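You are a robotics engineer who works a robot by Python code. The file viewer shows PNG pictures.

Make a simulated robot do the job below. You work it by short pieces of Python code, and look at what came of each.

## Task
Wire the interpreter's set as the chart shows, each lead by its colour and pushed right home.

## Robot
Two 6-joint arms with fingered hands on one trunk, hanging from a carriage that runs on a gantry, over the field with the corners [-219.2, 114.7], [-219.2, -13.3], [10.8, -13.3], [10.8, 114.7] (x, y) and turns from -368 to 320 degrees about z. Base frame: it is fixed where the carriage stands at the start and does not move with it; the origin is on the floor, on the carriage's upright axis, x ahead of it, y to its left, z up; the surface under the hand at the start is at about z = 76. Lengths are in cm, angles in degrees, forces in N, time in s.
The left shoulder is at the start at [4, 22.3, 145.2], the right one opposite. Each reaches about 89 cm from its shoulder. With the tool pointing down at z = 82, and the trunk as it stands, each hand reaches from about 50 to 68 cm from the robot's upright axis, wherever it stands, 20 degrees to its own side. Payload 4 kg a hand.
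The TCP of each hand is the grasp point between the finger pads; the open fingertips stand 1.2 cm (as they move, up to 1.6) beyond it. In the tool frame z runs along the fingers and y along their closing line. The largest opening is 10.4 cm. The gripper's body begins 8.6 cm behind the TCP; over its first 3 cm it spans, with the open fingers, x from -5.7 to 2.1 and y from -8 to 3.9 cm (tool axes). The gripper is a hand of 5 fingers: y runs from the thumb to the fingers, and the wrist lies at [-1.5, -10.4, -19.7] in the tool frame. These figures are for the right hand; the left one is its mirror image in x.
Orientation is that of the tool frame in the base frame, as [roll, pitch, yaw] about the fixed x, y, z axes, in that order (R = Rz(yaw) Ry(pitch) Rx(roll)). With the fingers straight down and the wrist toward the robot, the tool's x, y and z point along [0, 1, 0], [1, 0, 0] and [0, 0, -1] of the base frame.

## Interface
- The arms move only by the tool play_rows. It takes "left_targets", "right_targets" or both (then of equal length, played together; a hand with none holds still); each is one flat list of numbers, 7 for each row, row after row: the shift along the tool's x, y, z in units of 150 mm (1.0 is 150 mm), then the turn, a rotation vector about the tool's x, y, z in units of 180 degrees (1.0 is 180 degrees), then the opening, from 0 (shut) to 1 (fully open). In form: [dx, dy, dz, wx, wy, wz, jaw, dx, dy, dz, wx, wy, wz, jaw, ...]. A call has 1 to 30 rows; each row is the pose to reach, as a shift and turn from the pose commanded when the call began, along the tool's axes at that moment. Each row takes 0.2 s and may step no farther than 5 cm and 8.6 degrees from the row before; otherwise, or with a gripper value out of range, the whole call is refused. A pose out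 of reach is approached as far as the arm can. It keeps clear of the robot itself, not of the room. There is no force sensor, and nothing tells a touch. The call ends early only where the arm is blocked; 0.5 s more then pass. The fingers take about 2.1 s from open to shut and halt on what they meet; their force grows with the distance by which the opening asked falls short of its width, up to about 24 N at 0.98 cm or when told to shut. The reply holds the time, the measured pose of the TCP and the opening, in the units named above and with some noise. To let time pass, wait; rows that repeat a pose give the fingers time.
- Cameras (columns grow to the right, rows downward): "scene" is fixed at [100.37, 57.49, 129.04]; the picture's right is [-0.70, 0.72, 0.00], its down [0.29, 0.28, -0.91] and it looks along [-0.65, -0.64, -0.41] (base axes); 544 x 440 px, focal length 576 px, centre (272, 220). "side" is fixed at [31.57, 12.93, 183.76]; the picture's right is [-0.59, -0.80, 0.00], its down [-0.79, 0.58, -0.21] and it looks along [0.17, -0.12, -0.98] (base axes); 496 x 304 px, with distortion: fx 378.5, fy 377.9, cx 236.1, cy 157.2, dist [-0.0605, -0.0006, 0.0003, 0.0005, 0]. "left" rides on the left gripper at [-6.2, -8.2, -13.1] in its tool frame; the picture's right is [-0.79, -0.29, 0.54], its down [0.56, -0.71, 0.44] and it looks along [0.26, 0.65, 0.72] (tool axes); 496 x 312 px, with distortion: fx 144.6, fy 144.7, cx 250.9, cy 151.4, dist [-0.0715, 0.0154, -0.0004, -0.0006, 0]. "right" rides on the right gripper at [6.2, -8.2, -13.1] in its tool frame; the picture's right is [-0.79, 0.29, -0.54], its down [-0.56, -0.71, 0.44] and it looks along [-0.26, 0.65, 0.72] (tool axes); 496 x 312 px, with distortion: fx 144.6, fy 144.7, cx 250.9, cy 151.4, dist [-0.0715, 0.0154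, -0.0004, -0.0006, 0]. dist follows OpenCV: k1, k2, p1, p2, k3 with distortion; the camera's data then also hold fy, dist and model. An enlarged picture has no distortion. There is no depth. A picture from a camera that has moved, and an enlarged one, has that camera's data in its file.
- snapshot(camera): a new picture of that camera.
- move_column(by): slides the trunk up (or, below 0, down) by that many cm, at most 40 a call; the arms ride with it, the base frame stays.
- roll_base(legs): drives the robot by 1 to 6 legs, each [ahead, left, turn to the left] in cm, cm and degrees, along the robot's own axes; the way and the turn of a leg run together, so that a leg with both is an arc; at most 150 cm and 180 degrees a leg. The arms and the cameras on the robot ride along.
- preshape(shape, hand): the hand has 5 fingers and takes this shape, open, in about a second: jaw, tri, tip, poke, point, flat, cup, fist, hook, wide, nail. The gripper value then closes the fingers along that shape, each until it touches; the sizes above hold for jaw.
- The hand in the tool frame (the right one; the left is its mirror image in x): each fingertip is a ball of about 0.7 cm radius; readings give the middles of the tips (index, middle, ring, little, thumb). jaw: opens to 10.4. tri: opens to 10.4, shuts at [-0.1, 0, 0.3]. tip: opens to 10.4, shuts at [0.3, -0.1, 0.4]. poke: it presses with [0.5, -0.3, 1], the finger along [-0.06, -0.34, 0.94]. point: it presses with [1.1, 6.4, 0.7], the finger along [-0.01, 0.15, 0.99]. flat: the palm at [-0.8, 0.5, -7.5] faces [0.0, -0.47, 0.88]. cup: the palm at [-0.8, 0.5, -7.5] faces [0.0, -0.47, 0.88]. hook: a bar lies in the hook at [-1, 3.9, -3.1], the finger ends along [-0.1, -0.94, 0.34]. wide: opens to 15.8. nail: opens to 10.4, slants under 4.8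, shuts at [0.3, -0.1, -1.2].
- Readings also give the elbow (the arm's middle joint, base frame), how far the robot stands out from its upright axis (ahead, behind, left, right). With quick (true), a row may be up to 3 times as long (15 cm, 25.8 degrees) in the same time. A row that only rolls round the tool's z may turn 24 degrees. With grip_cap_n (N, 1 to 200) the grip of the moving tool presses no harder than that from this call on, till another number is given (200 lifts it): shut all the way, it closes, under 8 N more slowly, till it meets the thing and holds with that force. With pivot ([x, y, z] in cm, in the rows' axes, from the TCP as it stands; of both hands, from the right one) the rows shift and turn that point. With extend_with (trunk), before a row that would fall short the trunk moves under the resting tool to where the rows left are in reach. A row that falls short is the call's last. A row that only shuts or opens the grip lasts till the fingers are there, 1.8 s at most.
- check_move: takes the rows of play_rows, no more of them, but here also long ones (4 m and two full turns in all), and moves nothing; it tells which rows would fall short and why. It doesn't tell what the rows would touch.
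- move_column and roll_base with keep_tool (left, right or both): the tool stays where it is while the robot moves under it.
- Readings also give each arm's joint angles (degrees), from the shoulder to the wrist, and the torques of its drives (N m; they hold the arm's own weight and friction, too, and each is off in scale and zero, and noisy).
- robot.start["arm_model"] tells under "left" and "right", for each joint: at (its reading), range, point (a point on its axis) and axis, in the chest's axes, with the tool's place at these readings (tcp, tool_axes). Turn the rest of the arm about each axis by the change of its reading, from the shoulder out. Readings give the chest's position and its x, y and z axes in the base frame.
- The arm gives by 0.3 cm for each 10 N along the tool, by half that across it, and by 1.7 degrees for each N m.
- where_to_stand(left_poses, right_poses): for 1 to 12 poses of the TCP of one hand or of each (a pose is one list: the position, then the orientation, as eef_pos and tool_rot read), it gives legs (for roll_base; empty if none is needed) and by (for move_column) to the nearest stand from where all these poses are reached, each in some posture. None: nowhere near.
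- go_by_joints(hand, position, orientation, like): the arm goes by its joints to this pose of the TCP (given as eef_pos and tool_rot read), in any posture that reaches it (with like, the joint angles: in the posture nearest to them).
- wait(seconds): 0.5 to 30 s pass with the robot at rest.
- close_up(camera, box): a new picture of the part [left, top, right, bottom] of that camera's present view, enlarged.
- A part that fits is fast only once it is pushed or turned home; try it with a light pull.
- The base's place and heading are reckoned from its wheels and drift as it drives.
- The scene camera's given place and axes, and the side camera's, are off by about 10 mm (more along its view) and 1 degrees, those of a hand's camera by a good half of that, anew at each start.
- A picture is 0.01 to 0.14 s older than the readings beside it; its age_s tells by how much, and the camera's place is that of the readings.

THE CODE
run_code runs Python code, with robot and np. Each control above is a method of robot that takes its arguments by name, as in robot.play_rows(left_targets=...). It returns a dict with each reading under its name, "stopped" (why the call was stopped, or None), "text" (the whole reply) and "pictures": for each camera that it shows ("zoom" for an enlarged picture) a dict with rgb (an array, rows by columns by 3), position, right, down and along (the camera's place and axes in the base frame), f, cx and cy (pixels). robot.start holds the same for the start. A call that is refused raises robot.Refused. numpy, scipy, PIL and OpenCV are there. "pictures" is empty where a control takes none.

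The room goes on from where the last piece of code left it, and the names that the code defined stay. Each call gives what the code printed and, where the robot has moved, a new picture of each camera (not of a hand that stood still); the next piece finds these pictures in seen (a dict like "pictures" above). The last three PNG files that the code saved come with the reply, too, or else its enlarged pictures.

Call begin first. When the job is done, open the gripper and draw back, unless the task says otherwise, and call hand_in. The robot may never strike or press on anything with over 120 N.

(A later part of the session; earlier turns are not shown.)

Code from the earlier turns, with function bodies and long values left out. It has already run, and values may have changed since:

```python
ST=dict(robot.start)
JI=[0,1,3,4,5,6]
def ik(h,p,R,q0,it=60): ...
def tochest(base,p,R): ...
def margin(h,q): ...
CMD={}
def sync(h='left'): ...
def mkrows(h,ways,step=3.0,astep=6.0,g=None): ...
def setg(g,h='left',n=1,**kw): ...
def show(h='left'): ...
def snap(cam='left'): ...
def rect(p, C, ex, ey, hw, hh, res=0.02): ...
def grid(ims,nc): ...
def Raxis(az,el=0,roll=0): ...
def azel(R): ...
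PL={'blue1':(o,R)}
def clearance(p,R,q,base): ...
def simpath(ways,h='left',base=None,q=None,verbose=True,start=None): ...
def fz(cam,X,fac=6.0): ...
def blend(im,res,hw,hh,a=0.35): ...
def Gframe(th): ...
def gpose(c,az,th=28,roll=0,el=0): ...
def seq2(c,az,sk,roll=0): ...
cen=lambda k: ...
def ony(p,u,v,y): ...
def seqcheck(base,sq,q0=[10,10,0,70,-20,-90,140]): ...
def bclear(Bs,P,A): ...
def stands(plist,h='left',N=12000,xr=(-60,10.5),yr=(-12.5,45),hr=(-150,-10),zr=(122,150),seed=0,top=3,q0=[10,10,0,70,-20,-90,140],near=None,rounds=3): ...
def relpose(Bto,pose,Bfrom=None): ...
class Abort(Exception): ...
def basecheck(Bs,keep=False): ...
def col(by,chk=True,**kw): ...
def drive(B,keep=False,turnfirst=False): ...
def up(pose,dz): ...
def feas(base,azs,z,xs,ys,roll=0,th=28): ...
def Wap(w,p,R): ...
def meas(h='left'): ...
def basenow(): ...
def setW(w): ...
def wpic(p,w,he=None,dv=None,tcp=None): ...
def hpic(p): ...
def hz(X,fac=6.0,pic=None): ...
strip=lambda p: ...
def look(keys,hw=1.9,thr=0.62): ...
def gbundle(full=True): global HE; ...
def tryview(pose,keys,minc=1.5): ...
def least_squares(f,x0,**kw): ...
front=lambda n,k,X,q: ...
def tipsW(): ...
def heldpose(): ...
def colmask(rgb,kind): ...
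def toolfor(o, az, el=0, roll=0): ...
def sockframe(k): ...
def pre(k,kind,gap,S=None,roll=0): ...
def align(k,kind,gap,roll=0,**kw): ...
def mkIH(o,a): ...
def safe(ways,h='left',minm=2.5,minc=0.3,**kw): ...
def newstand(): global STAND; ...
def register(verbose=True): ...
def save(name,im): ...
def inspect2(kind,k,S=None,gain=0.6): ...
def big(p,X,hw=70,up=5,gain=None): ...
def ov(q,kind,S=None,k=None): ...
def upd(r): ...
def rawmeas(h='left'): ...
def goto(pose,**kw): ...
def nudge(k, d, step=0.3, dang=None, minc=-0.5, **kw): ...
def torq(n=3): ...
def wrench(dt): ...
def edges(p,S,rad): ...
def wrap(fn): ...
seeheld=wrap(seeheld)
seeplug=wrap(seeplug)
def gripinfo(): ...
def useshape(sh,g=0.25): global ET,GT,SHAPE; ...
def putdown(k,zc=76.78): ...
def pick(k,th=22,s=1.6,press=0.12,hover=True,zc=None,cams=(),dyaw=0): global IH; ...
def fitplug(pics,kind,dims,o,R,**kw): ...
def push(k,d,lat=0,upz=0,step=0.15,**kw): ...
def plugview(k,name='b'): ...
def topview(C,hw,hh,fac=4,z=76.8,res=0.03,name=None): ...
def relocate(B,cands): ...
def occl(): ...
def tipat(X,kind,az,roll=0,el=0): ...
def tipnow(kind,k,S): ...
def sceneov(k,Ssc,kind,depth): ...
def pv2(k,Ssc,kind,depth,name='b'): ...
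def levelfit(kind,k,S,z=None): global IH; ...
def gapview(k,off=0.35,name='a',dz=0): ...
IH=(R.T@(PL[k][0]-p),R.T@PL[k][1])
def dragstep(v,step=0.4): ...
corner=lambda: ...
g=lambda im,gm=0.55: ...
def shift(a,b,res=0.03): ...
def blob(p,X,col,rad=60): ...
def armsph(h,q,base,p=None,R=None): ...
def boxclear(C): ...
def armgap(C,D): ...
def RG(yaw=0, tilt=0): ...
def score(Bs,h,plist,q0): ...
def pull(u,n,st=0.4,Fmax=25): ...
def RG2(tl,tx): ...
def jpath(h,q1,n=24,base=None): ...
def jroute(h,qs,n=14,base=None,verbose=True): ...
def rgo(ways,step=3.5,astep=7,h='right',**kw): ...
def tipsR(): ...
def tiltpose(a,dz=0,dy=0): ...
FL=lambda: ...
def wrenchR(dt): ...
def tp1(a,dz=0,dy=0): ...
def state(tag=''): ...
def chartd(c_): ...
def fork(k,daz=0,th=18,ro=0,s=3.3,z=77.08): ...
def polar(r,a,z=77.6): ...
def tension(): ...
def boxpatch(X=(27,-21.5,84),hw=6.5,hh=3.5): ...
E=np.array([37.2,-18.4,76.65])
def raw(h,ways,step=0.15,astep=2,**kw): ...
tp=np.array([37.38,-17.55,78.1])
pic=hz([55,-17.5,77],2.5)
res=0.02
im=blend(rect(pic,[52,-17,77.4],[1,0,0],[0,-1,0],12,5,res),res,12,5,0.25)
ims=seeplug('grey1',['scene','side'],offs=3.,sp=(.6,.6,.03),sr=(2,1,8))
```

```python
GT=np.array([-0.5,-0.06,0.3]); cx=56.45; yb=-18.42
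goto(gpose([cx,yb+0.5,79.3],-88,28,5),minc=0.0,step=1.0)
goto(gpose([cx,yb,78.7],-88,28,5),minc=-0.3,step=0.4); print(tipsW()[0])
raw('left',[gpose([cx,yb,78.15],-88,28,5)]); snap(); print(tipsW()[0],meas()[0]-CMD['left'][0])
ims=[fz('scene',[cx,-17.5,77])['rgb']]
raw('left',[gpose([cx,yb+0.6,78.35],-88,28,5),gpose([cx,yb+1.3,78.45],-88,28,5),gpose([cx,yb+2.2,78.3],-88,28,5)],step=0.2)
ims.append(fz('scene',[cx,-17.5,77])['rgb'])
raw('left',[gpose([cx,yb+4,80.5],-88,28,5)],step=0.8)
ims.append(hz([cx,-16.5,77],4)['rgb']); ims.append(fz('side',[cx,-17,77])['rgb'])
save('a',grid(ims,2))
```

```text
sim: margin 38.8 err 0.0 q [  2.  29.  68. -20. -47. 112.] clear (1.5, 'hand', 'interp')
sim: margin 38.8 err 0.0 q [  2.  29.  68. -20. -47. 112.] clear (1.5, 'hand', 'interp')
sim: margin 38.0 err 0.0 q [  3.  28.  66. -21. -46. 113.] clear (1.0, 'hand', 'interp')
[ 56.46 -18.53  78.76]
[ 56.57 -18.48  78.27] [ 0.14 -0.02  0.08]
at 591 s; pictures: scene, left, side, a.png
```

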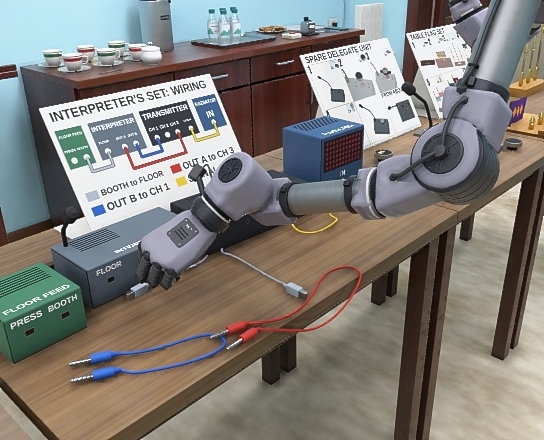

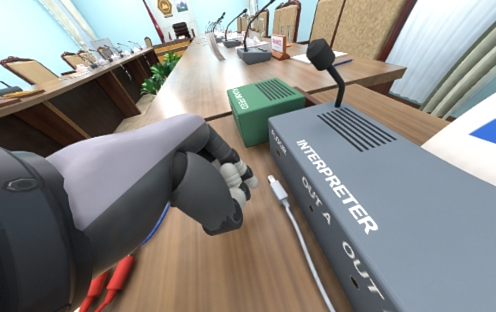

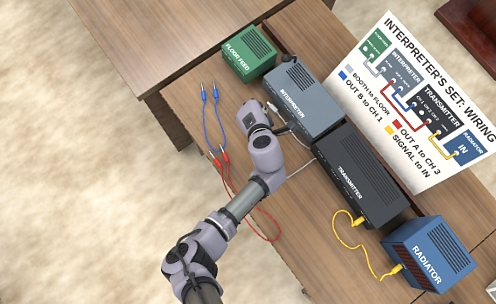

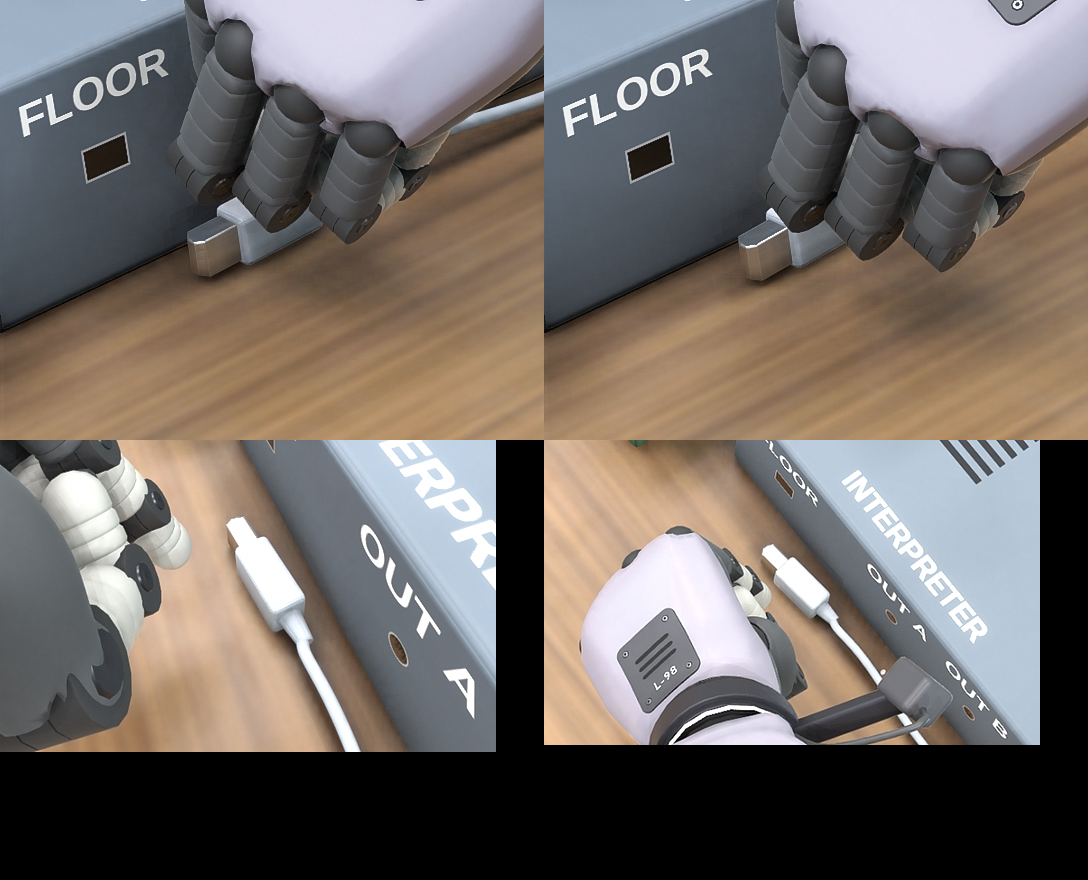

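```python
PL['grey1']=(np.array([57.84,-17.45,76.96]),Raxis(3.6))
ims=seeplug('grey1',['side'],offs=3.,sp=(.4,.4,.03),sr=(2,1,8)); cc=PL['grey1'][0]-1.375*PL['grey1'][1][:,0]; print(cc)
cx=cc[0]; yb=-18.45
goto(gpose([cx,yb+0.3,79.3],-88,28,5),minc=0.0,step=1.0)
raw('left',[gpose([cx,yb,78.6],-88,28,5),gpose([cx,yb,77.6],-88,28,5)],step=0.2); snap(); print(tipsW()[0],meas()[0]-CMD['left'][0])
ims=[fz('scene',[cx,-17.5,77])['rgb']]
raw('left',[gpose([cx,yb+0.7,77.95],-88,28,5),gpose([cx,yb+1.35,78.3],-88,28,5),gpose([cx,yb+2.1,78.3],-88,28,5)],step=0.2)
ims.append(fz('scene',[cx,-17.5,77])['rgb'])
raw('left',[gpose([cx,yb+2.5,79.3],-88,28,5),gpose([cx,yb+6,81],-88,28,5)],step=0.8)
ims.append(hz([cx,-16.5,77],4)['rgb']); ims.append(fz('side',[cx,-17,77])['rgb'])
save('a',grid(ims,2))
```

```text
fit score 96 [81, 45] | grey1 [ 57.78 -17.26  76.95] (6.5, -0.9) moved [-0.06  0.19 -0.01]
[ 56.42 -17.42  76.97]
sim: margin 38.6 err 0.0 q [  2.  29.  68. -20. -47. 112.] clear (1.3, 'hand', 'interp')
sim: margin 38.6 err 0.0 q [  2.  29.  68. -20. -47. 112.] clear (1.3, 'hand', 'interp')
[ 56.54 -18.66  77.73] [ 0.16 -0.18  0.16]
at 600 s; pictures: scene, left, side, a.png
```

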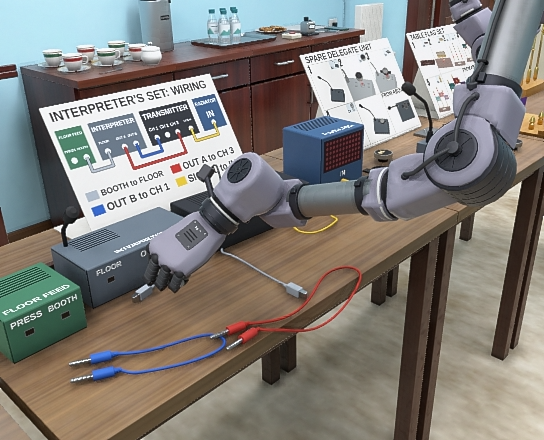

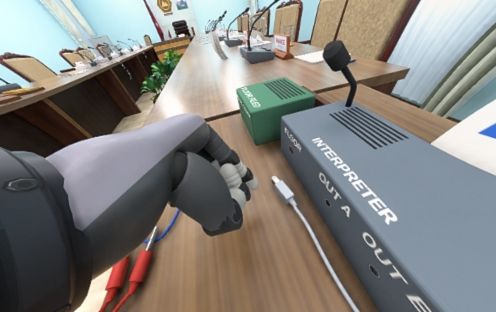

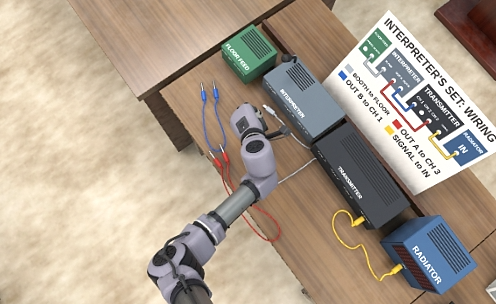

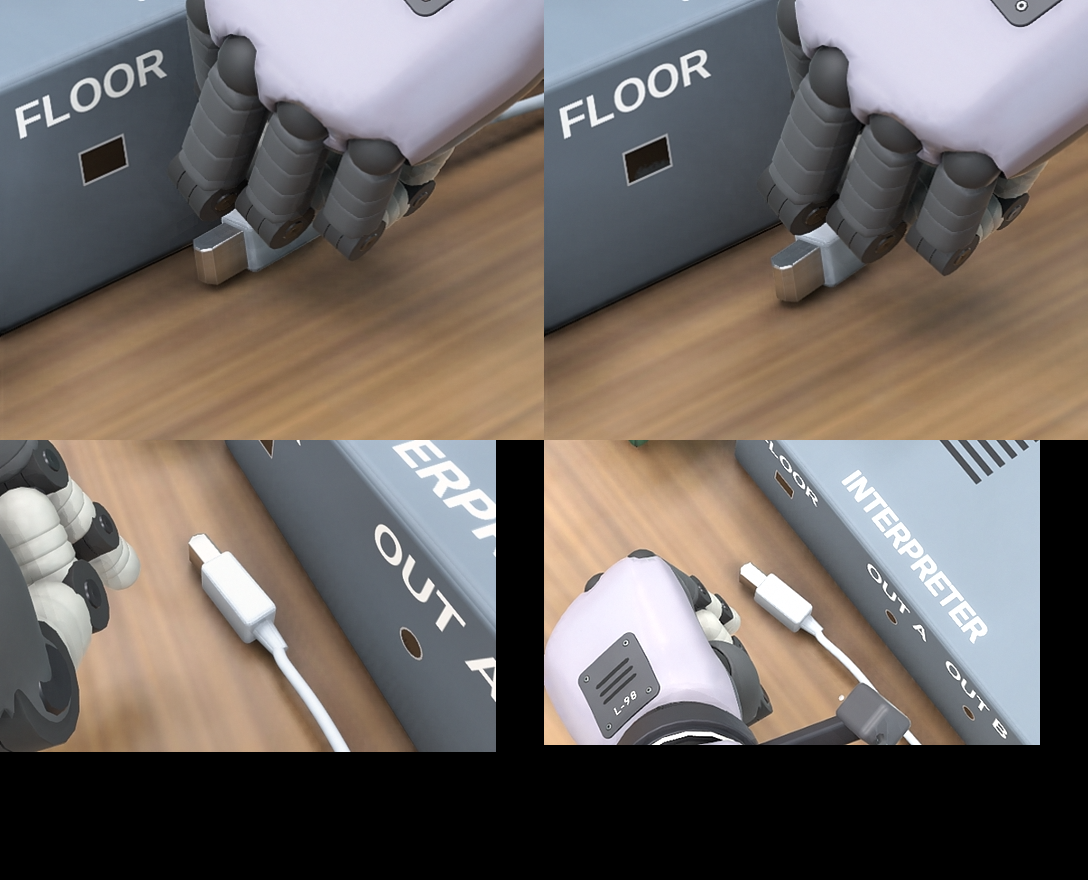

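```python
PL['grey1']=(np.array([57.75,-16.0,76.96]),Raxis(12))
ims=seeplug('grey1',['side'],offs=3.,sp=(.6,.6,.03),sr=(2,1,8)); save('b',grid(ims,2)); cc=PL['grey1'][0]-1.65*PL['grey1'][1][:,0]; print(cc)
a0=cc+np.array([0.3,-1.6,0]); a0[2]=77.1; print(a0)
if a0[1]>-18.45:
    goto(gpose(a0+[0,0.2,2.3],-85,28,5),minc=0.0,step=1.0)
    raw('left',[gpose(a0+[0,0,1.2],-85,28,5),gpose(a0,-85,28,5),gpose(a0+[-0.75,3.9,0],-80,28,5)],step=0.35)
    raw('left',[gpose(a0+[-0.75,3.6,2.5],-80,28,5),gpose(a0+[0,7,4],-88,28,5)],step=0.8)
pic=hz([55,-14,77],2.5); res=0.02
im=blend(rect(pic,[52,-14,77.4],[1,0,0],[0,-1,0],10,6,res),res,10,6,0.25); save('a',im)
```

```text
fit score 97 [83, 47] | grey1 [ 57.65 -15.93  76.94] (12.5, -0.8) moved [-0.1   0.07 -0.02]
[ 56.04 -16.29  76.96]
[ 56.34 -17.89  77.1 ]
sim: margin 38.0 err 0.0 q [  2.  28.  69. -21. -50. 115.] clear (1.9, 'hand', 'interp')
at 608 s; pictures: scene, left, side, b.png, a.png
```

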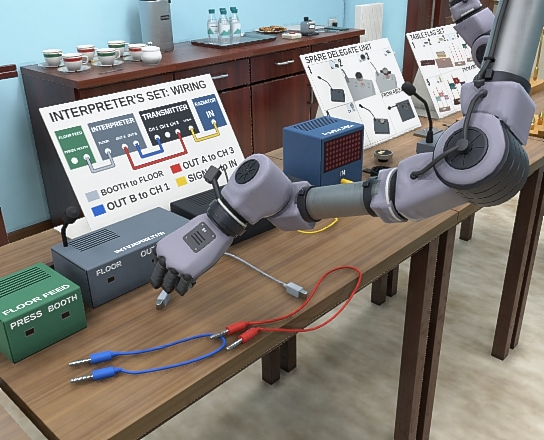

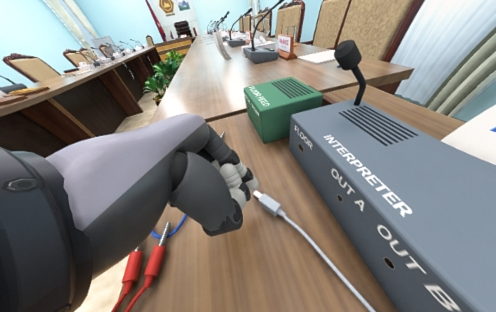

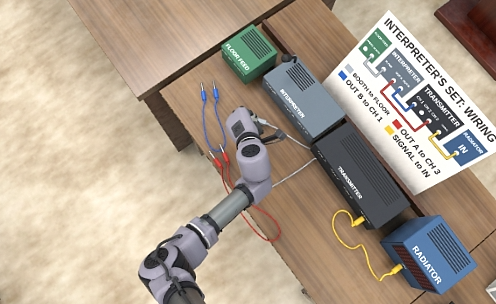

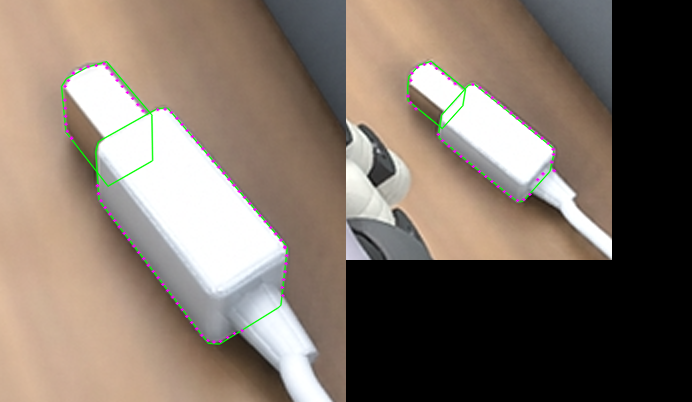

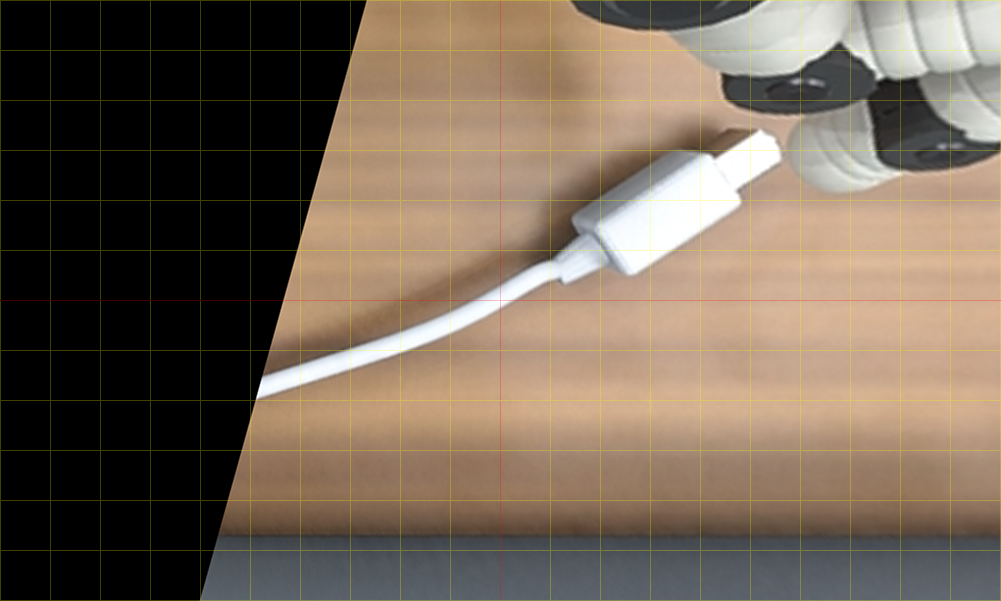

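```python
safe([gpose([48,-3,84],-130,20)],minc=2)
useshape('tip',0.21)
goto(gpose([41,5,81.5],-130,15),minc=2)
PL['grey2']=(np.array([38.95,3.35,76.96]),Raxis(87))
ims=seeplug('grey2',['scene','side'],offs=3.,sp=(.6,.6,.03),sr=(2,1,8)); save('b',grid(ims,3))
c2=PL['grey2'][0]-1.4*PL['grey2'][1][:,0]
for th in (10,0):
    print(simpath([gpose(c2+[0,0,5],a,th) for a in (-160,-200,-240,-272)]+[gpose(c2,-272,th),gpose([31,-4,79],-230,th),gpose([28,-11.3,77.1],-183,th)]))
for th in (0,-12):
    print(simpath([gpose([40,-15,90],-183,th),gpose([35.5,-24,88],-183,th),gpose([35.5,-24,81.5],-183,th)]))
```

```text
sim: margin 4.3 err 0.02 q [-62.  79.  98. -35. -23. 162.] clear (6.1, 'hand', 'table')
sim: margin 0.0 err 15.88 q [-66.  83. 119. -26. -53. 166.] clear (7.6, 'hand', 'table')
Traceback (most recent call last):
  File "code189", line 3, in <module>
    goto(gpose([41,5,81.5],-130,15),minc=2)
    ~~~~^^^^^^^^^^^^^^^^^^^^^^^^^^^^^^^^^^^
  File "code56", line 15, in goto
    kw.pop('tol',None); kw.pop('n',None); safe([pose],**kw); snap(); p,R=meas()
                                          ~~~~^^^^^^^^^^^^^
  File "code51", line 4, in safe
    if me>0.3 or mm<minm or LAST['cl'][0]<minc: raise Abort('not moved')
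                                                ^^^^^^^^^^^^^^^^^^^^^^^^
Abort: not moved
at 613 s; pictures: scene, left, side
```

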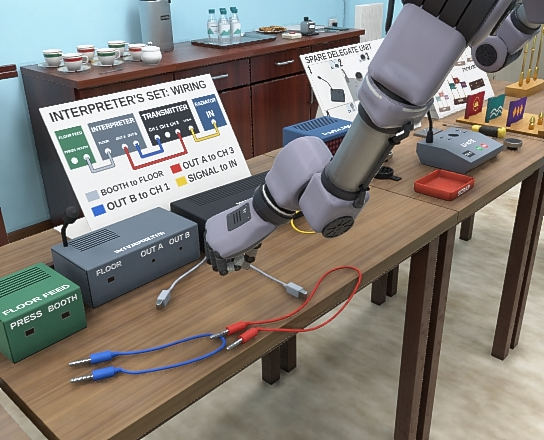

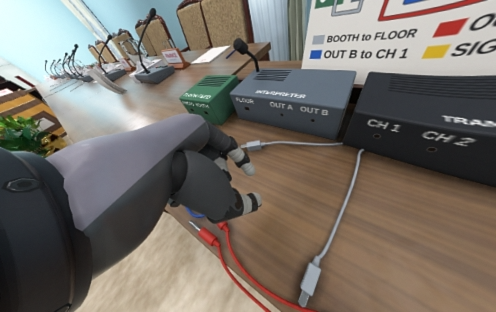

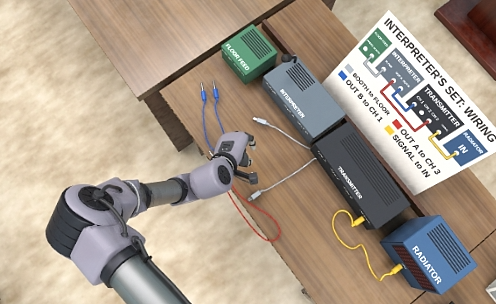

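```python
PL['grey2']=(np.array([38.95,3.35,76.96]),Raxis(87))
ims=seeplug('grey2',['scene','side'],offs=3.,sp=(.6,.6,.03),sr=(2,1,8)); save('b',grid(ims,3))
c2=PL['grey2'][0]-1.4*PL['grey2'][1][:,0]; print(c2)
S1=[gpose(c2+[0,0,4],-272,5),gpose(c2,-272,5),gpose([31,-4,79],-230,10),gpose([28,-11.3,77.1],-183,10)]
S2=[gpose([28,-10,80],-135,20),gpose([28,-9,77],-93,25),gpose([28,-16,77],-93,25)]
S3=[gpose([35.5,-20,88],-140,0),gpose([35.5,-24,88],-183,-12),gpose([35.5,-24,81.5],-183,-12)]
S4=[gpose([53.6,-13.3,77],-150,18),gpose([62,-10,77],-160,18)]
q0=[0,20,0,90,30,-50,-90]
for nm,S in (('1',S1),('123',S1+S2+S3),('1234',S1+S2+S3+S4),('34',S3[1:]+S4)):
    print(nm); stands(S,q0=q0 if nm[0]=='1' else [10,10,0,70,0,-70,0],top=2,xr=(-45,10.5),N=8000)
```

```text
fit score 175 [110, 84, 51] | grey2 [38.9   3.32 76.94] (88.8, -0.2) moved [-0.05 -0.03 -0.02]
[38.87  1.92 76.94]
1
[-13.   8. -74. 140.] score 33 mg 33 cl 16.2 [[-21, 51, 85, 89, -78, -108], [-28, 23, 101, 34, -37, -5]]
[-13.   7. -73. 140.] score 32 mg 32 cl 16.1 [[-21, 51, 85, 88, -80, -108], [-28, 23, 102, 35, -38, -6]]
123
[  -8.   45. -107.  133.] score 24 mg 24 cl 7.2 [[-16, 63, 73, 108, -69, -91], [20, 29, 57, 3, -44, 21]]
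[  -9.   42. -106.  134.] score 24 mg 24 cl 7.3 [[-20, 64, 74, 111, -66, -94], [15, 30, 62, 4, -44, 22]]
1234
[  -5.   45. -101.  123.] score 16 mg 16 cl 5.9 [[-18, 76, 93, 114, -65, -77], [8, 59, 51, 72, -41, 11]]
[ -7.  44. -99. 122.] score 16 mg 16 cl 5.6 [[-15, 75, 92, 113, -69, -76], [13, 58, 48, 71, -45, 7]]
34
[ -0.  44. -98. 122.] score 24 mg 24 cl 10.6 [[31, 15, 83, -6, -78, 11], [-1, 58, 70, 59, -42, 31]]
[ -2.  43. -96. 122.] score 24 mg 24 cl 10.7 [[32, 16, 82, -5, -77, 9], [6, 56, 64, 60, -45, 23]]
at 613 s; pictures: b.png
```

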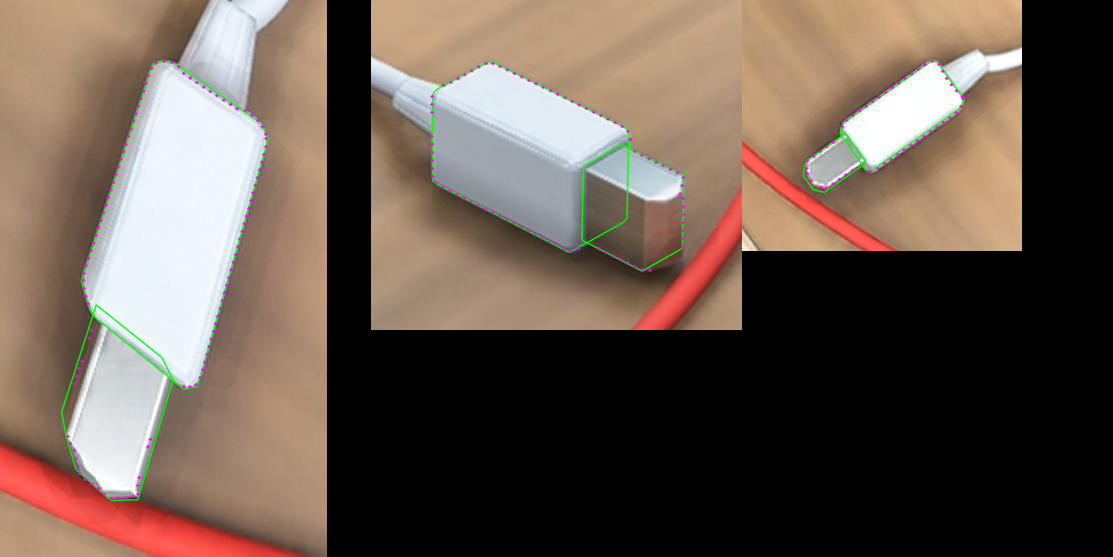

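```python
B=[-6,44,-102,127]
print(boxclear(armsph('right',np.array(ST['right_joint angles'],float),B)))
relocate(B,[gpose([x,y,86],az,15) for x in (44,50) for y in (-8,-12) for az in (-100,-130)])
sync('left'); sync('right'); DET=[]
for c,az in (([52,-8,84],-110),([48,-9,82],-130),([46,-8,83],-150)):
    safe([gpose(c,az,18)],minc=1.5); look(['FLOOR','OUTA','OUTB'])
register(); sync('left'); show()
```

```text
(15.4, 'hand', 'mic2')
relocate score -55.6 [50.24 -7.64 86.27]
Traceback (most recent call last):
  File "code191", line 3, in <module>
    relocate(B,[gpose([x,y,86],az,15) for x in (44,50) for y in (-8,-12) for az in (-100,-130)])
    ~~~~~~~~^^^^^^^^^^^^^^^^^^^^^^^^^^^^^^^^^^^^^^^^^^^^^^^^^^^^^^^^^^^^^^^^^^^^^^^^^^^^^^^^^^^^
  File "code101", line 16, in relocate
    if best[0]<4: raise Abort('no resting pose')
                  ^^^^^^^^^^^^^^^^^^^^^^^^^^^^^^
Abort: no resting pose
at 613 s; pictures: none, as the robot has not moved
```

```python
print(ST['left_joint angles'])
for ps_ in (gpose([50,-8,85],-100,15),gpose([48,-9,84],-120,15),gpose([48,-9,84],-130,10),gpose([50,-9,84],-90,20)):
    mm,me,q=simpath([ps_]); b0=np.array(basenow()); out=[]
    for t in np.linspace(0,1,6):
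        q,e=ik('left',*tochest(b0+(np.array(B)-b0)*t,*ps_),q); out.append((round(e,1),round(margin('left',q))))
    print(out,np.round(q))
```

```text
[-61.0, 77.5, 0.0, 98.0, -34.1, -23.5, 159.8]
sim: margin 0.0 err 7.58 q [-66. 115. 109.  21. -53. 172.] clear (9.4, 'hand', 'table')
[(np.float64(7.6), 0), (np.float64(5.5), 0), (np.float64(3.6), 0), (np.float64(2.4), 0), (np.float64(1.1), 0), (np.float64(0.0), 1)] [-61. 110.   0. 100.  43. -51. 171.]
sim: margin 0.0 err 8.82 q [-66. 112. 106.   2. -46. 172.] clear (9.3, 'hand', 'table')
[(np.float64(8.8), 0), (np.float64(6.4), 0), (np.float64(3.9), 0), (np.float64(1.4), 0), (np.float64(0.0), 1), (np.float64(0.0), 4)] [-62. 105.   0.  99.  27. -43. 163.]
sim: margin 0.0 err 8.27 q [-66. 111. 105.   0. -42. 170.] clear (8.6, 'hand', 'interp')
[(np.float64(8.3), 0), (np.float64(5.9), 0), (np.float64(3.3), 0), (np.float64(0.5), 0), (np.float64(0.0), 2), (np.float64(0.0), 5)] [-61. 104.   0.  98.  26. -40. 151.]
sim: margin 13.9 err 0.01 q [-13.  35. 101.  -3. -81. 118.] clear (9.1, 'hand', 'table')
[(np.float64(0.0), 34), (np.float64(0.0), 32), (np.float64(0.0), 30), (np.float64(0.0), 29), (np.float64(0.0), 28), (np.float64(0.0), 27)] [ -4.  46.   0.  91.   9. -88. 125.]
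at 613 s; pictures: none, as the robot has not moved
```

```python
safe([gpose([50,-9,84],-90,20)],minc=2,step=1.5,astep=4); print(ST['left_joint angles'])
drive([-6,34,-94,130],keep=True); drive(B,keep=True); newstand()
sync('left'); sync('right'); DET=[]
for c,az in (([52,-8,84],-100),([48,-9,82],-120),([46,-9,82],-140)):
    safe([gpose(c,az,18)],minc=1.5); look(['FLOOR','OUTA','OUTB'])
register(); sync('left'); show(); save('a',grid(DET,5))
```

```text
sim: margin 13.9 err 0.01 q [-13.  35. 101.  -3. -81. 118.] clear (9.1, 'hand', 'table')
[-13.4, 35.2, 0.0, 101.6, -2.8, -81.0, 118.2]
basecheck (9.2, 'hand', 'table') 28.672287429408485
basecheck (9.1, 'hand', 'table') 29.128136461331707
base [ -6.09  33.83 -94.11 130.31]
basecheck (9.1, 'hand', 'table') 27.5631744905631
basecheck (9.2, 'hand', 'table') 27.34251531648151
base [  -5.86   44.02 -101.97  127.32]
sim: margin 31.8 err 0.0 q [-12.  54.  92.  16. -78. 122.] clear (9.3, 'hand', 'table')
FLOOR 0.79 OUTA 0.91 OUTB 0.93 
sim: margin 40.1 err 0.0 q [-16.  53.  94.  15. -65. 108.] clear (7.4, 'hand', 'table')
FLOOR 0.73 OUTA 0.91 OUTB 0.91 
sim: margin 43.1 err 0.0 q [-23.  59.  96.  21. -49.  96.] clear (7.4, 'hand', 'table')
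FLOOR 0.79 OUTA 0.88 OUTB 0.89 
W [ 0.06 -0.03 -0.03  0.06] rms px 2.7430898787368414 n 9
left pos [46.33 -8.39 82.22] rpy [-176.3, 17.5, 54.6] dcmd [0. 0. 0.] gap 2.18 q [-23.4, 59.1, 0.0, 96.0, 20.7, -49.0, 96.9] chest [  -5.83   44.17 -102.05  127.4 ]
at 630 s; pictures: scene, right, left, side, a.png
```

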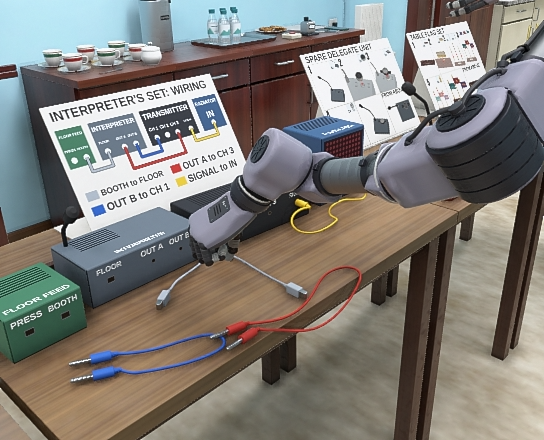

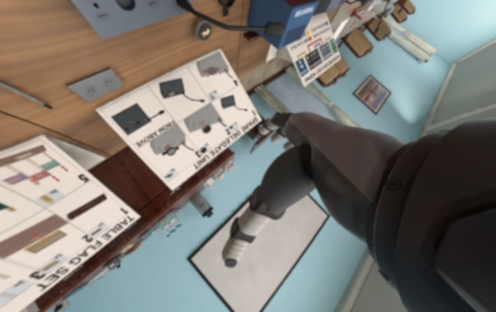

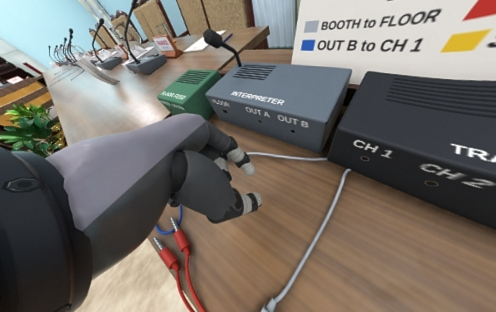

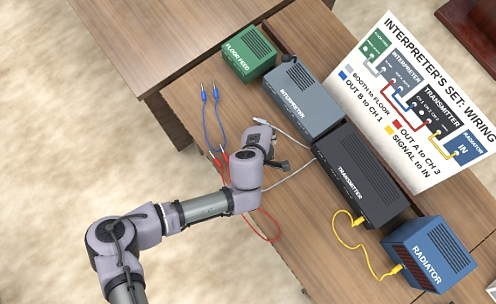

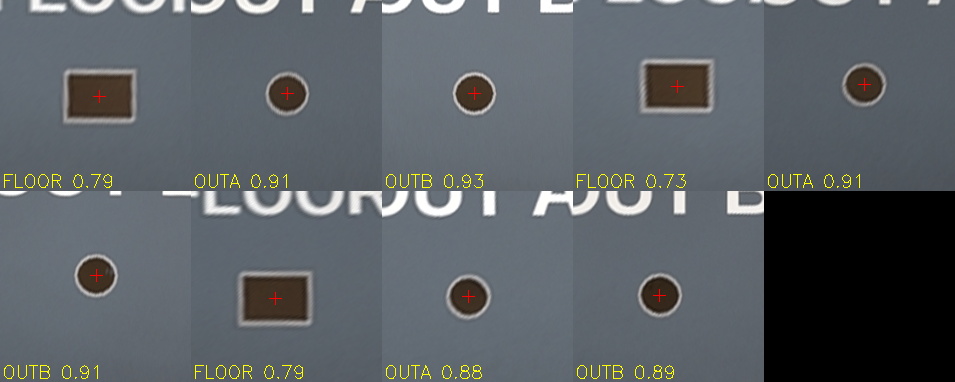

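```python
def trace(ways,h='left',n=4):
    base=basenow(); q=np.array(ST[h+'_joint angles'],float); Q=[]; cl=(99,); em=0
    for p,R,_ in mkrows(h,ways,3,6):
        q,e=ik(h,*tochest(base,p,R),q); Q.append(q.copy()); em=max(em,e); cl=min(cl,clearance(p,R,q,base))
    Q=np.array(Q); print('err',round(em,2),'min',np.round(Q.min(0)[JI]),'max',np.round(Q.max(0)[JI]),'step',round(abs(np.diff(Q,axis=0)).max()) if len(Q)>1 else 0,cl); return em,Q
c2=PL['grey2'][0]-1.4*PL['grey2'][1][:,0]
W1=[gpose([36,-11,83],-170,12),gpose([33,-10,83],-205,10),gpose([34,-7,83],-240,8),gpose([36,-3,82],-271,5),gpose(c2+[0,-1,3.5],-271,5)]
trace(W1); trace(W1+[gpose(c2,-271,5),gpose(c2+[0,0,1.5],-271,5),gpose([33,-2.5,78.6],-250,8),gpose([29,-7,78.5],-215,10),gpose([28,-11.3,77.1],-183,10)])
```

```text
err 0.0 min [-22.  49.  85.  21. -78. -79.] max [ -2.  66. 102. 105. -49.  91.] step 9 (3.1, 'hand', 'trans')
err 0.0 min [-22.  31.  82.  21. -78. -82.] max [ -2.  66. 102. 105. -49.  91.] step 9 (2.0, 'hand', 'trans')
at 630 s; pictures: none, as the robot has not moved
```

```python
safe(W1,minc=1.5,step=2.5); snap()
ims=seeplug('grey2',['side'],offs=3.,sp=(.4,.4,.03),sr=(1,1,5))
def flatpinch(k,az,th,s=1.4,z=77.05,cap=10,g0=0.19):
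    global IH
    c=PL[k][0]-s*PL[k][1][:,0]; c[2]=z
    setg(g0,n=2,grip_cap_n=200)
    goto(gpose(c+[0,0,2.2],az,th),minc=0.8); safe([gpose(c,az,th)],step=0.6,minc=0.8)
    setg(0.0,n=3,grip_cap_n=5); setg(0.0,n=2,grip_cap_n=cap); snap(); print('pinch',ST['left_finger_gap'],tipsW())
    p,R=meas(); IH=(R.T@(PL[k][0]-p),R.T@PL[k][1]); return c
c=flatpinch('grey2',azel(PL['grey2'][1])[0]-360,5)
p,R=CMD['left']; safe([(p+[0,-0.3,1.2],R)],step=0.4); ims+=seeheld('grey',[],sr=(3,3,6)); gripinfo()
save('a',grid(ims,3))
```

```text
sim: margin 37.1 err 0.0 q [-13.  66.  86. 105. -70. -79.] clear (3.1, 'hand', 'trans')
fit score 100 [93, 51] | grey2 [38.91  3.53 76.94] (88.4, -0.6) moved [0.01 0.22 0.01]
sim: margin 46.9 err 0.0 q [-15.  66.  86. 105. -68. -81.] clear (6.0, 'hand', 'table')
sim: margin 46.8 err 0.01 q [-15.  66.  86. 105. -68. -81.] clear (6.0, 'hand', 'table')
sim: margin 44.1 err 0.0 q [-12.  61.  82. 101. -71. -82.] clear (3.8, 'hand', 'table')
pinch 0.95 [[37.93  2.09 76.99]
 [40.19  1.87 77.02]]
sim: margin 44.6 err 0.0 q [-13.  63.  84. 102. -70. -81.] clear (5.0, 'hand', 'table')
fit score 43 [83] | held [39.1   3.1  78.29] (82.5, 0.2) change [-0.15 -0.28  0.11] in tool [-1.58 -0.5   0.45] [-0.93 -0.35  0.09] sd [0.03 0.04 0.08 0.66 1.05 0.45] offs []
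gap 0.95 tip dist 2.27 s -1.44 -1.36 radial 1.08 1.19 tips above axis -0.04 lean 4.9
at 642 s; pictures: scene, left, side, a.png
```

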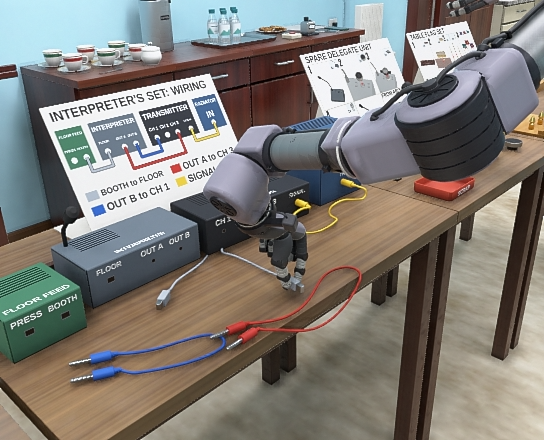

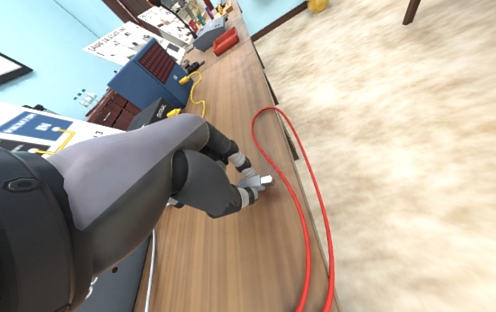

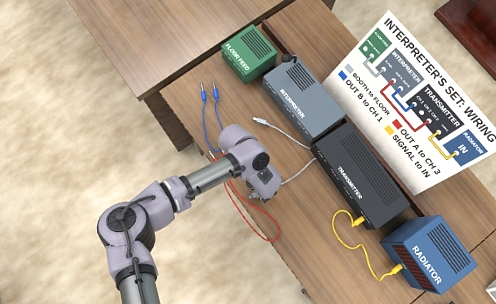

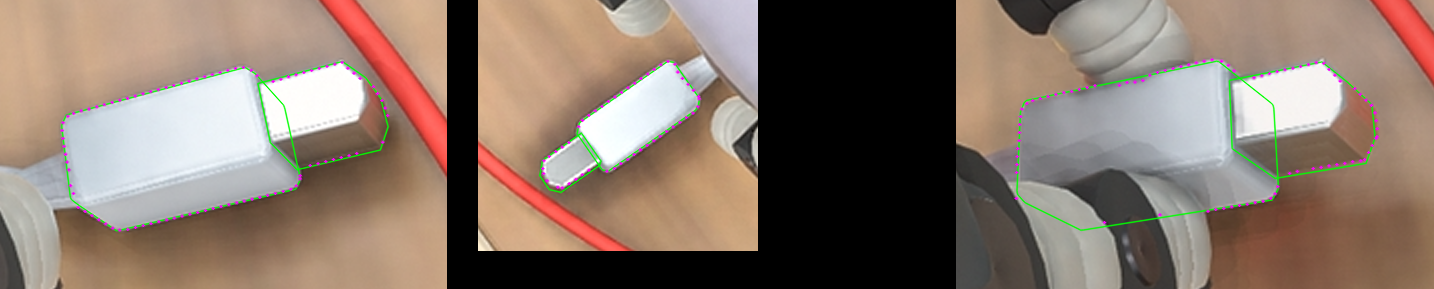

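```python
def plugat(c,az,s=1.4):
    return toolfor(np.array(c,float)+s*Raxis(az)[:,0],az,0,0)
Wc=[plugat([36,1.0,78.4],95),plugat([31,-1.0,78.4],115),plugat([27.5,-4.5,78.4],140),plugat([27,-8.5,78.2],160),plugat([28,-11.6,77.8],177)]
trace(Wc); safe(Wc,step=1.5,astep=5,minc=0.8)
ims=seeheld('grey',[],sr=(3,3,6)); gripinfo(); o,R=heldpose(); print(o,azel(R))
putdown('grey2',76.95); print(PL['grey2'][0])
safe([gpose([30,-6,82],-150,15)],minc=1.5)
pic=hz([32,-13,77],1.8); res=0.025
im=blend(g(rect(pic,[31,-12,76.8],[1,0,0],[0,-1,0],13,9,res),0.8),res,13,9,0.25); save('a',im)
```

```text
err 0.0 min [-24.  26.  87.   8. -65. -76.] max [ -3.  66. 109. 103. -42.  38.] step 10 (1.7, 'hand', 'trans')
sim: margin 35.4 err 0.0 q [ -3.  26.  98.   8. -62.  38.] clear (1.7, 'hand', 'trans')
fit score 58 [79] | held [ 26.82 -11.57  77.41] (-178.2, -0.6) change [ 0.04  0.1  -0.08] in tool [-1.65 -0.42  0.54] [-0.96 -0.27  0.09] sd [0.04 0.03 0.08 0.72 0.9  0.46] offs []
gap 0.7 tip dist 2.31 s -1.39 -1.36 radial 1.09 1.22 tips above axis 0.08 lean 5.3
[ 26.82 -11.57  77.41] (-178.2, -0.6)
sim: margin 35.4 err 0.0 q [ -3.  25.  97.   8. -61.  38.] clear (1.7, 'hand', 'trans')
sim: margin 37.4 err 0.0 q [ -3.  27. 101.  10. -65.  39.] clear (1.7, 'hand', 'trans')
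[ 26.68 -11.66  76.95]
sim: margin 30.6 err 0.0 q [-16.  34. 113.   4. -70.  78.] clear (3.0, 'hand', 'trans')
at 652 s; pictures: scene, left, side, a.png
```

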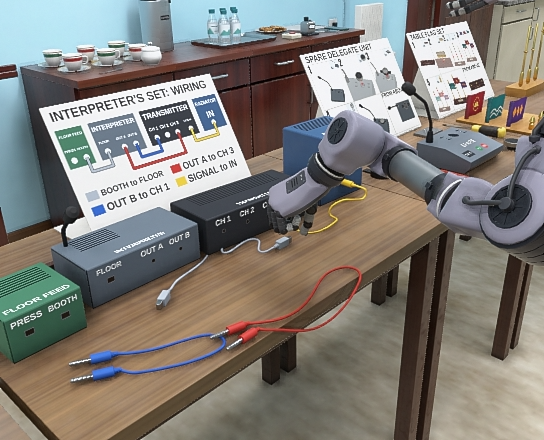

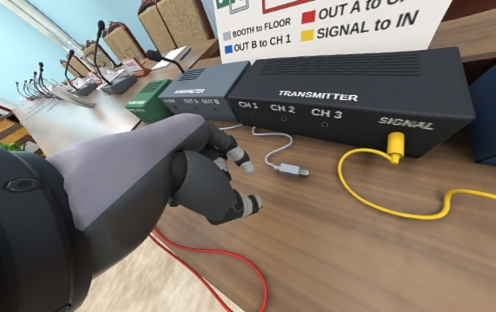

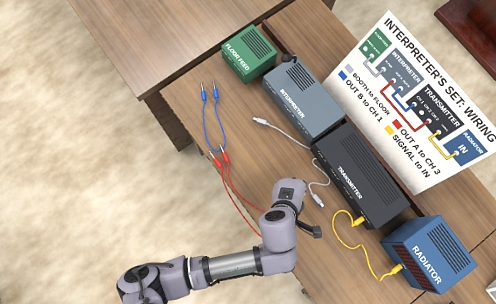

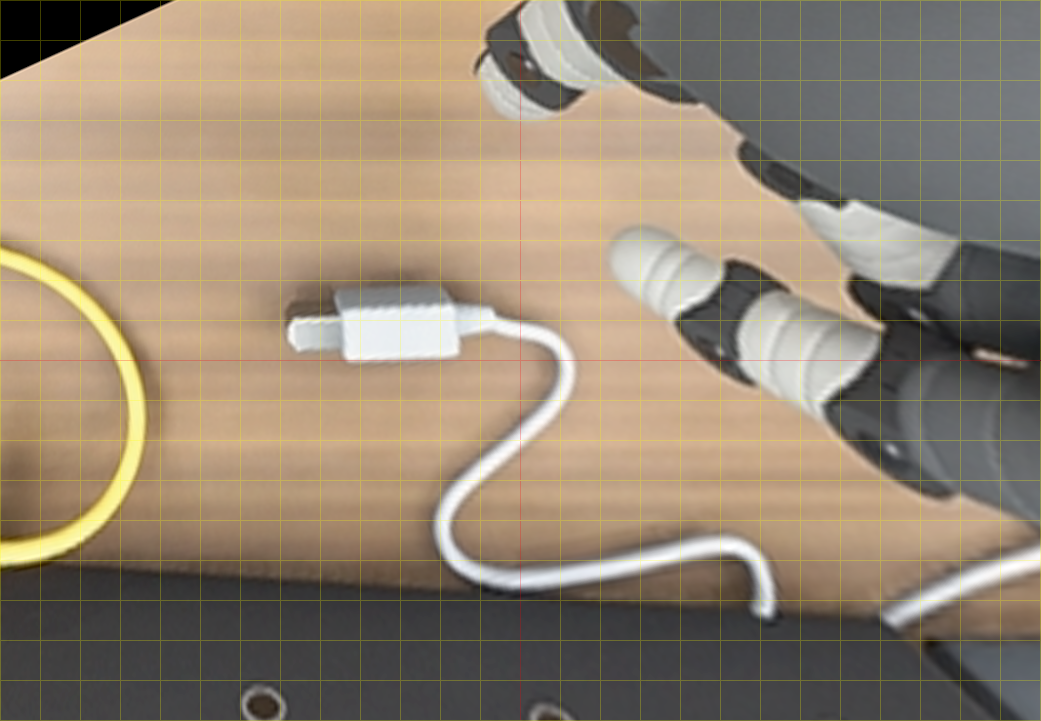

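```python
ims=seeplug('grey2',['side'],offs=3.,sp=(.5,.5,.03),sr=(1,1,6)); cc=PL['grey2'][0]-1.375*PL['grey2'][1][:,0]; print(cc)
setg(0.03,n=2,grip_cap_n=200); print(ST['left_fingertips'])
a0=np.array([cc[0]+0.2,cc[1]+1.7,76.95]); a1=np.array([25.3,-15.7,76.95])
Wp=[gpose(a0+[0,0.5,3],-93,22),gpose(a0,-93,22),gpose([cc[0],cc[1]+1.2,76.95],-93,22),gpose(a1+[0,0.8,0],-93,22)]
trace(Wp); safe(Wp[:1],minc=1.5); safe(Wp[1:],step=0.5,minc=0.3); snap(); print(tipsW())
pic=hz([27,-16,77],3); res=0.015
im=blend(g(rect(pic,[27,-15,77.2],[1,0,0],[0,-1,0],7,4,res),0.8),res,7,4,0.25); save('a',im); save('b',grid([g(pic['rgb'],0.8),fz('side',[27,-16,77],4)['rgb']],2))
```

```text
fit score 51 [40, 31] | grey2 [ 26.46 -11.53  76.94] (-177.5, -1.3) moved [-0.22  0.13 -0.01]
[ 27.84 -11.47  76.97]
[[-0.57, 0.82, 0.32], [1.01, -0.42, -4.7], [2.62, -0.75, -5.46], [4.12, -1.05, -6.22], [0.0, -0.72, 0.14]]
err 0.01 min [-14.   5.  75. -33. -93.  81.] max [ 15.  30. 112.  -0. -73. 121.] step 6 (1.9, 'hand', 'table')
sim: margin 18.6 err 0.0 q [  5.   9.  93. -29. -93. 118.] clear (4.9, 'hand', 'table')
sim: margin 14.9 err 0.01 q [ 15.   5.  75. -33. -86. 121.] clear (1.9, 'hand', 'table')
SHORT 1.36 1.8 clock: 660.8
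left_eef_pos: [26.16, -13.44, 77.36]
left_tool_rot: [-176.4, 20.9, 102.7]
left_finger_gap: 0.51
left_shape: tip
left_fingertips: [[-0.76, 1.61, 0.6], [1.01, -0.42, -4.7], [2.62, -0.56, -5.51], [4.17, -0.85, -6.16], [0.01, -0.94, 0.22]]
left_joint angles: [13.9, 5.0, 0.0, 76.1, -33.8, -87.0, 121.1]
left_joint torques: [17.99, -3.54, -0.08, 6.16, 1.2, 3.8, -0.16]
left_elbow: [15.61, 24.
Traceback (most recent call last):
  File "code197", line 5, in <module>
    trace(Wp); safe(Wp[:1],minc=1.5); safe(Wp[1:],step=0.5,minc=0.3); snap(); print(tipsW())
                                      ~~~~^^^^^^^^^^^^^^^^^^^^^^^^^^
  File "code51", line 7, in safe
    if not path(ways,h,**kw): raise Abort('short')
                              ^^^^^^^^^^^^^^^^^^^^
Abort: short
at 661 s; pictures: scene, left, side, 2019_zoom.png, 2020_zoom.png
```

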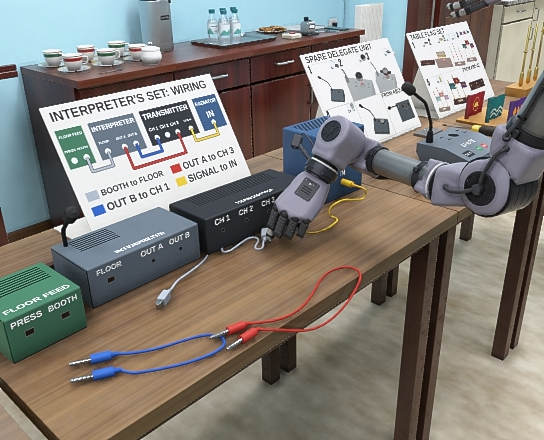

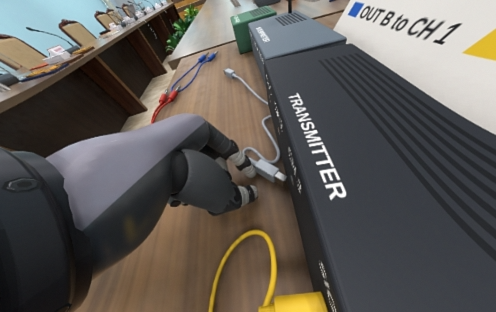

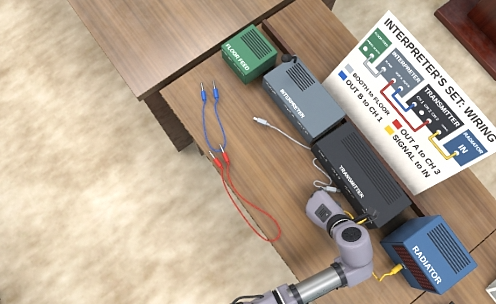

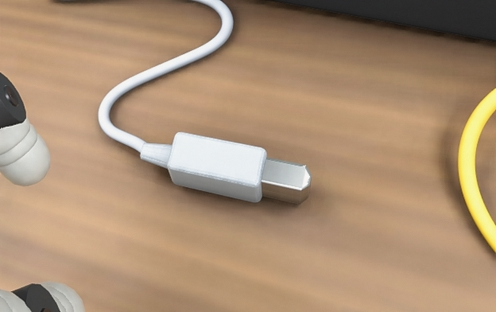

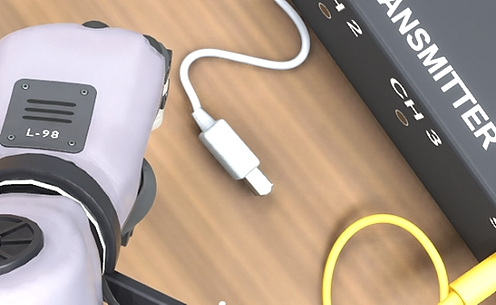

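```python
p,R=CMD['left']; raw('left',[(p+[0.8,2.0,0.1],R),(p+[1.2,3.5,3],R)],step=0.5); snap(); sync('left')
safe([gpose([30,-6,82],-140,15)],minc=1.5)
pic=hz([30,-14,77],1.8); res=0.025
im=blend(g(rect(pic,[31,-13,76.8],[1,0,0],[0,-1,0],13,8,res),0.8),res,13,8,0.25); save('a',im)
save('b',grid([g(hz([26,-15.5,77],6)['rgb'],0.8),fz('scene',[26,-15.5,77])['rgb']],2))
```

```text
sim: margin 17.9 err 0.0 q [-13.  28. 113.  -3. -77.  84.] clear (5.0, 'hand', 'table')
at 666 s; pictures: scene, left, side, a.png, b.png
```

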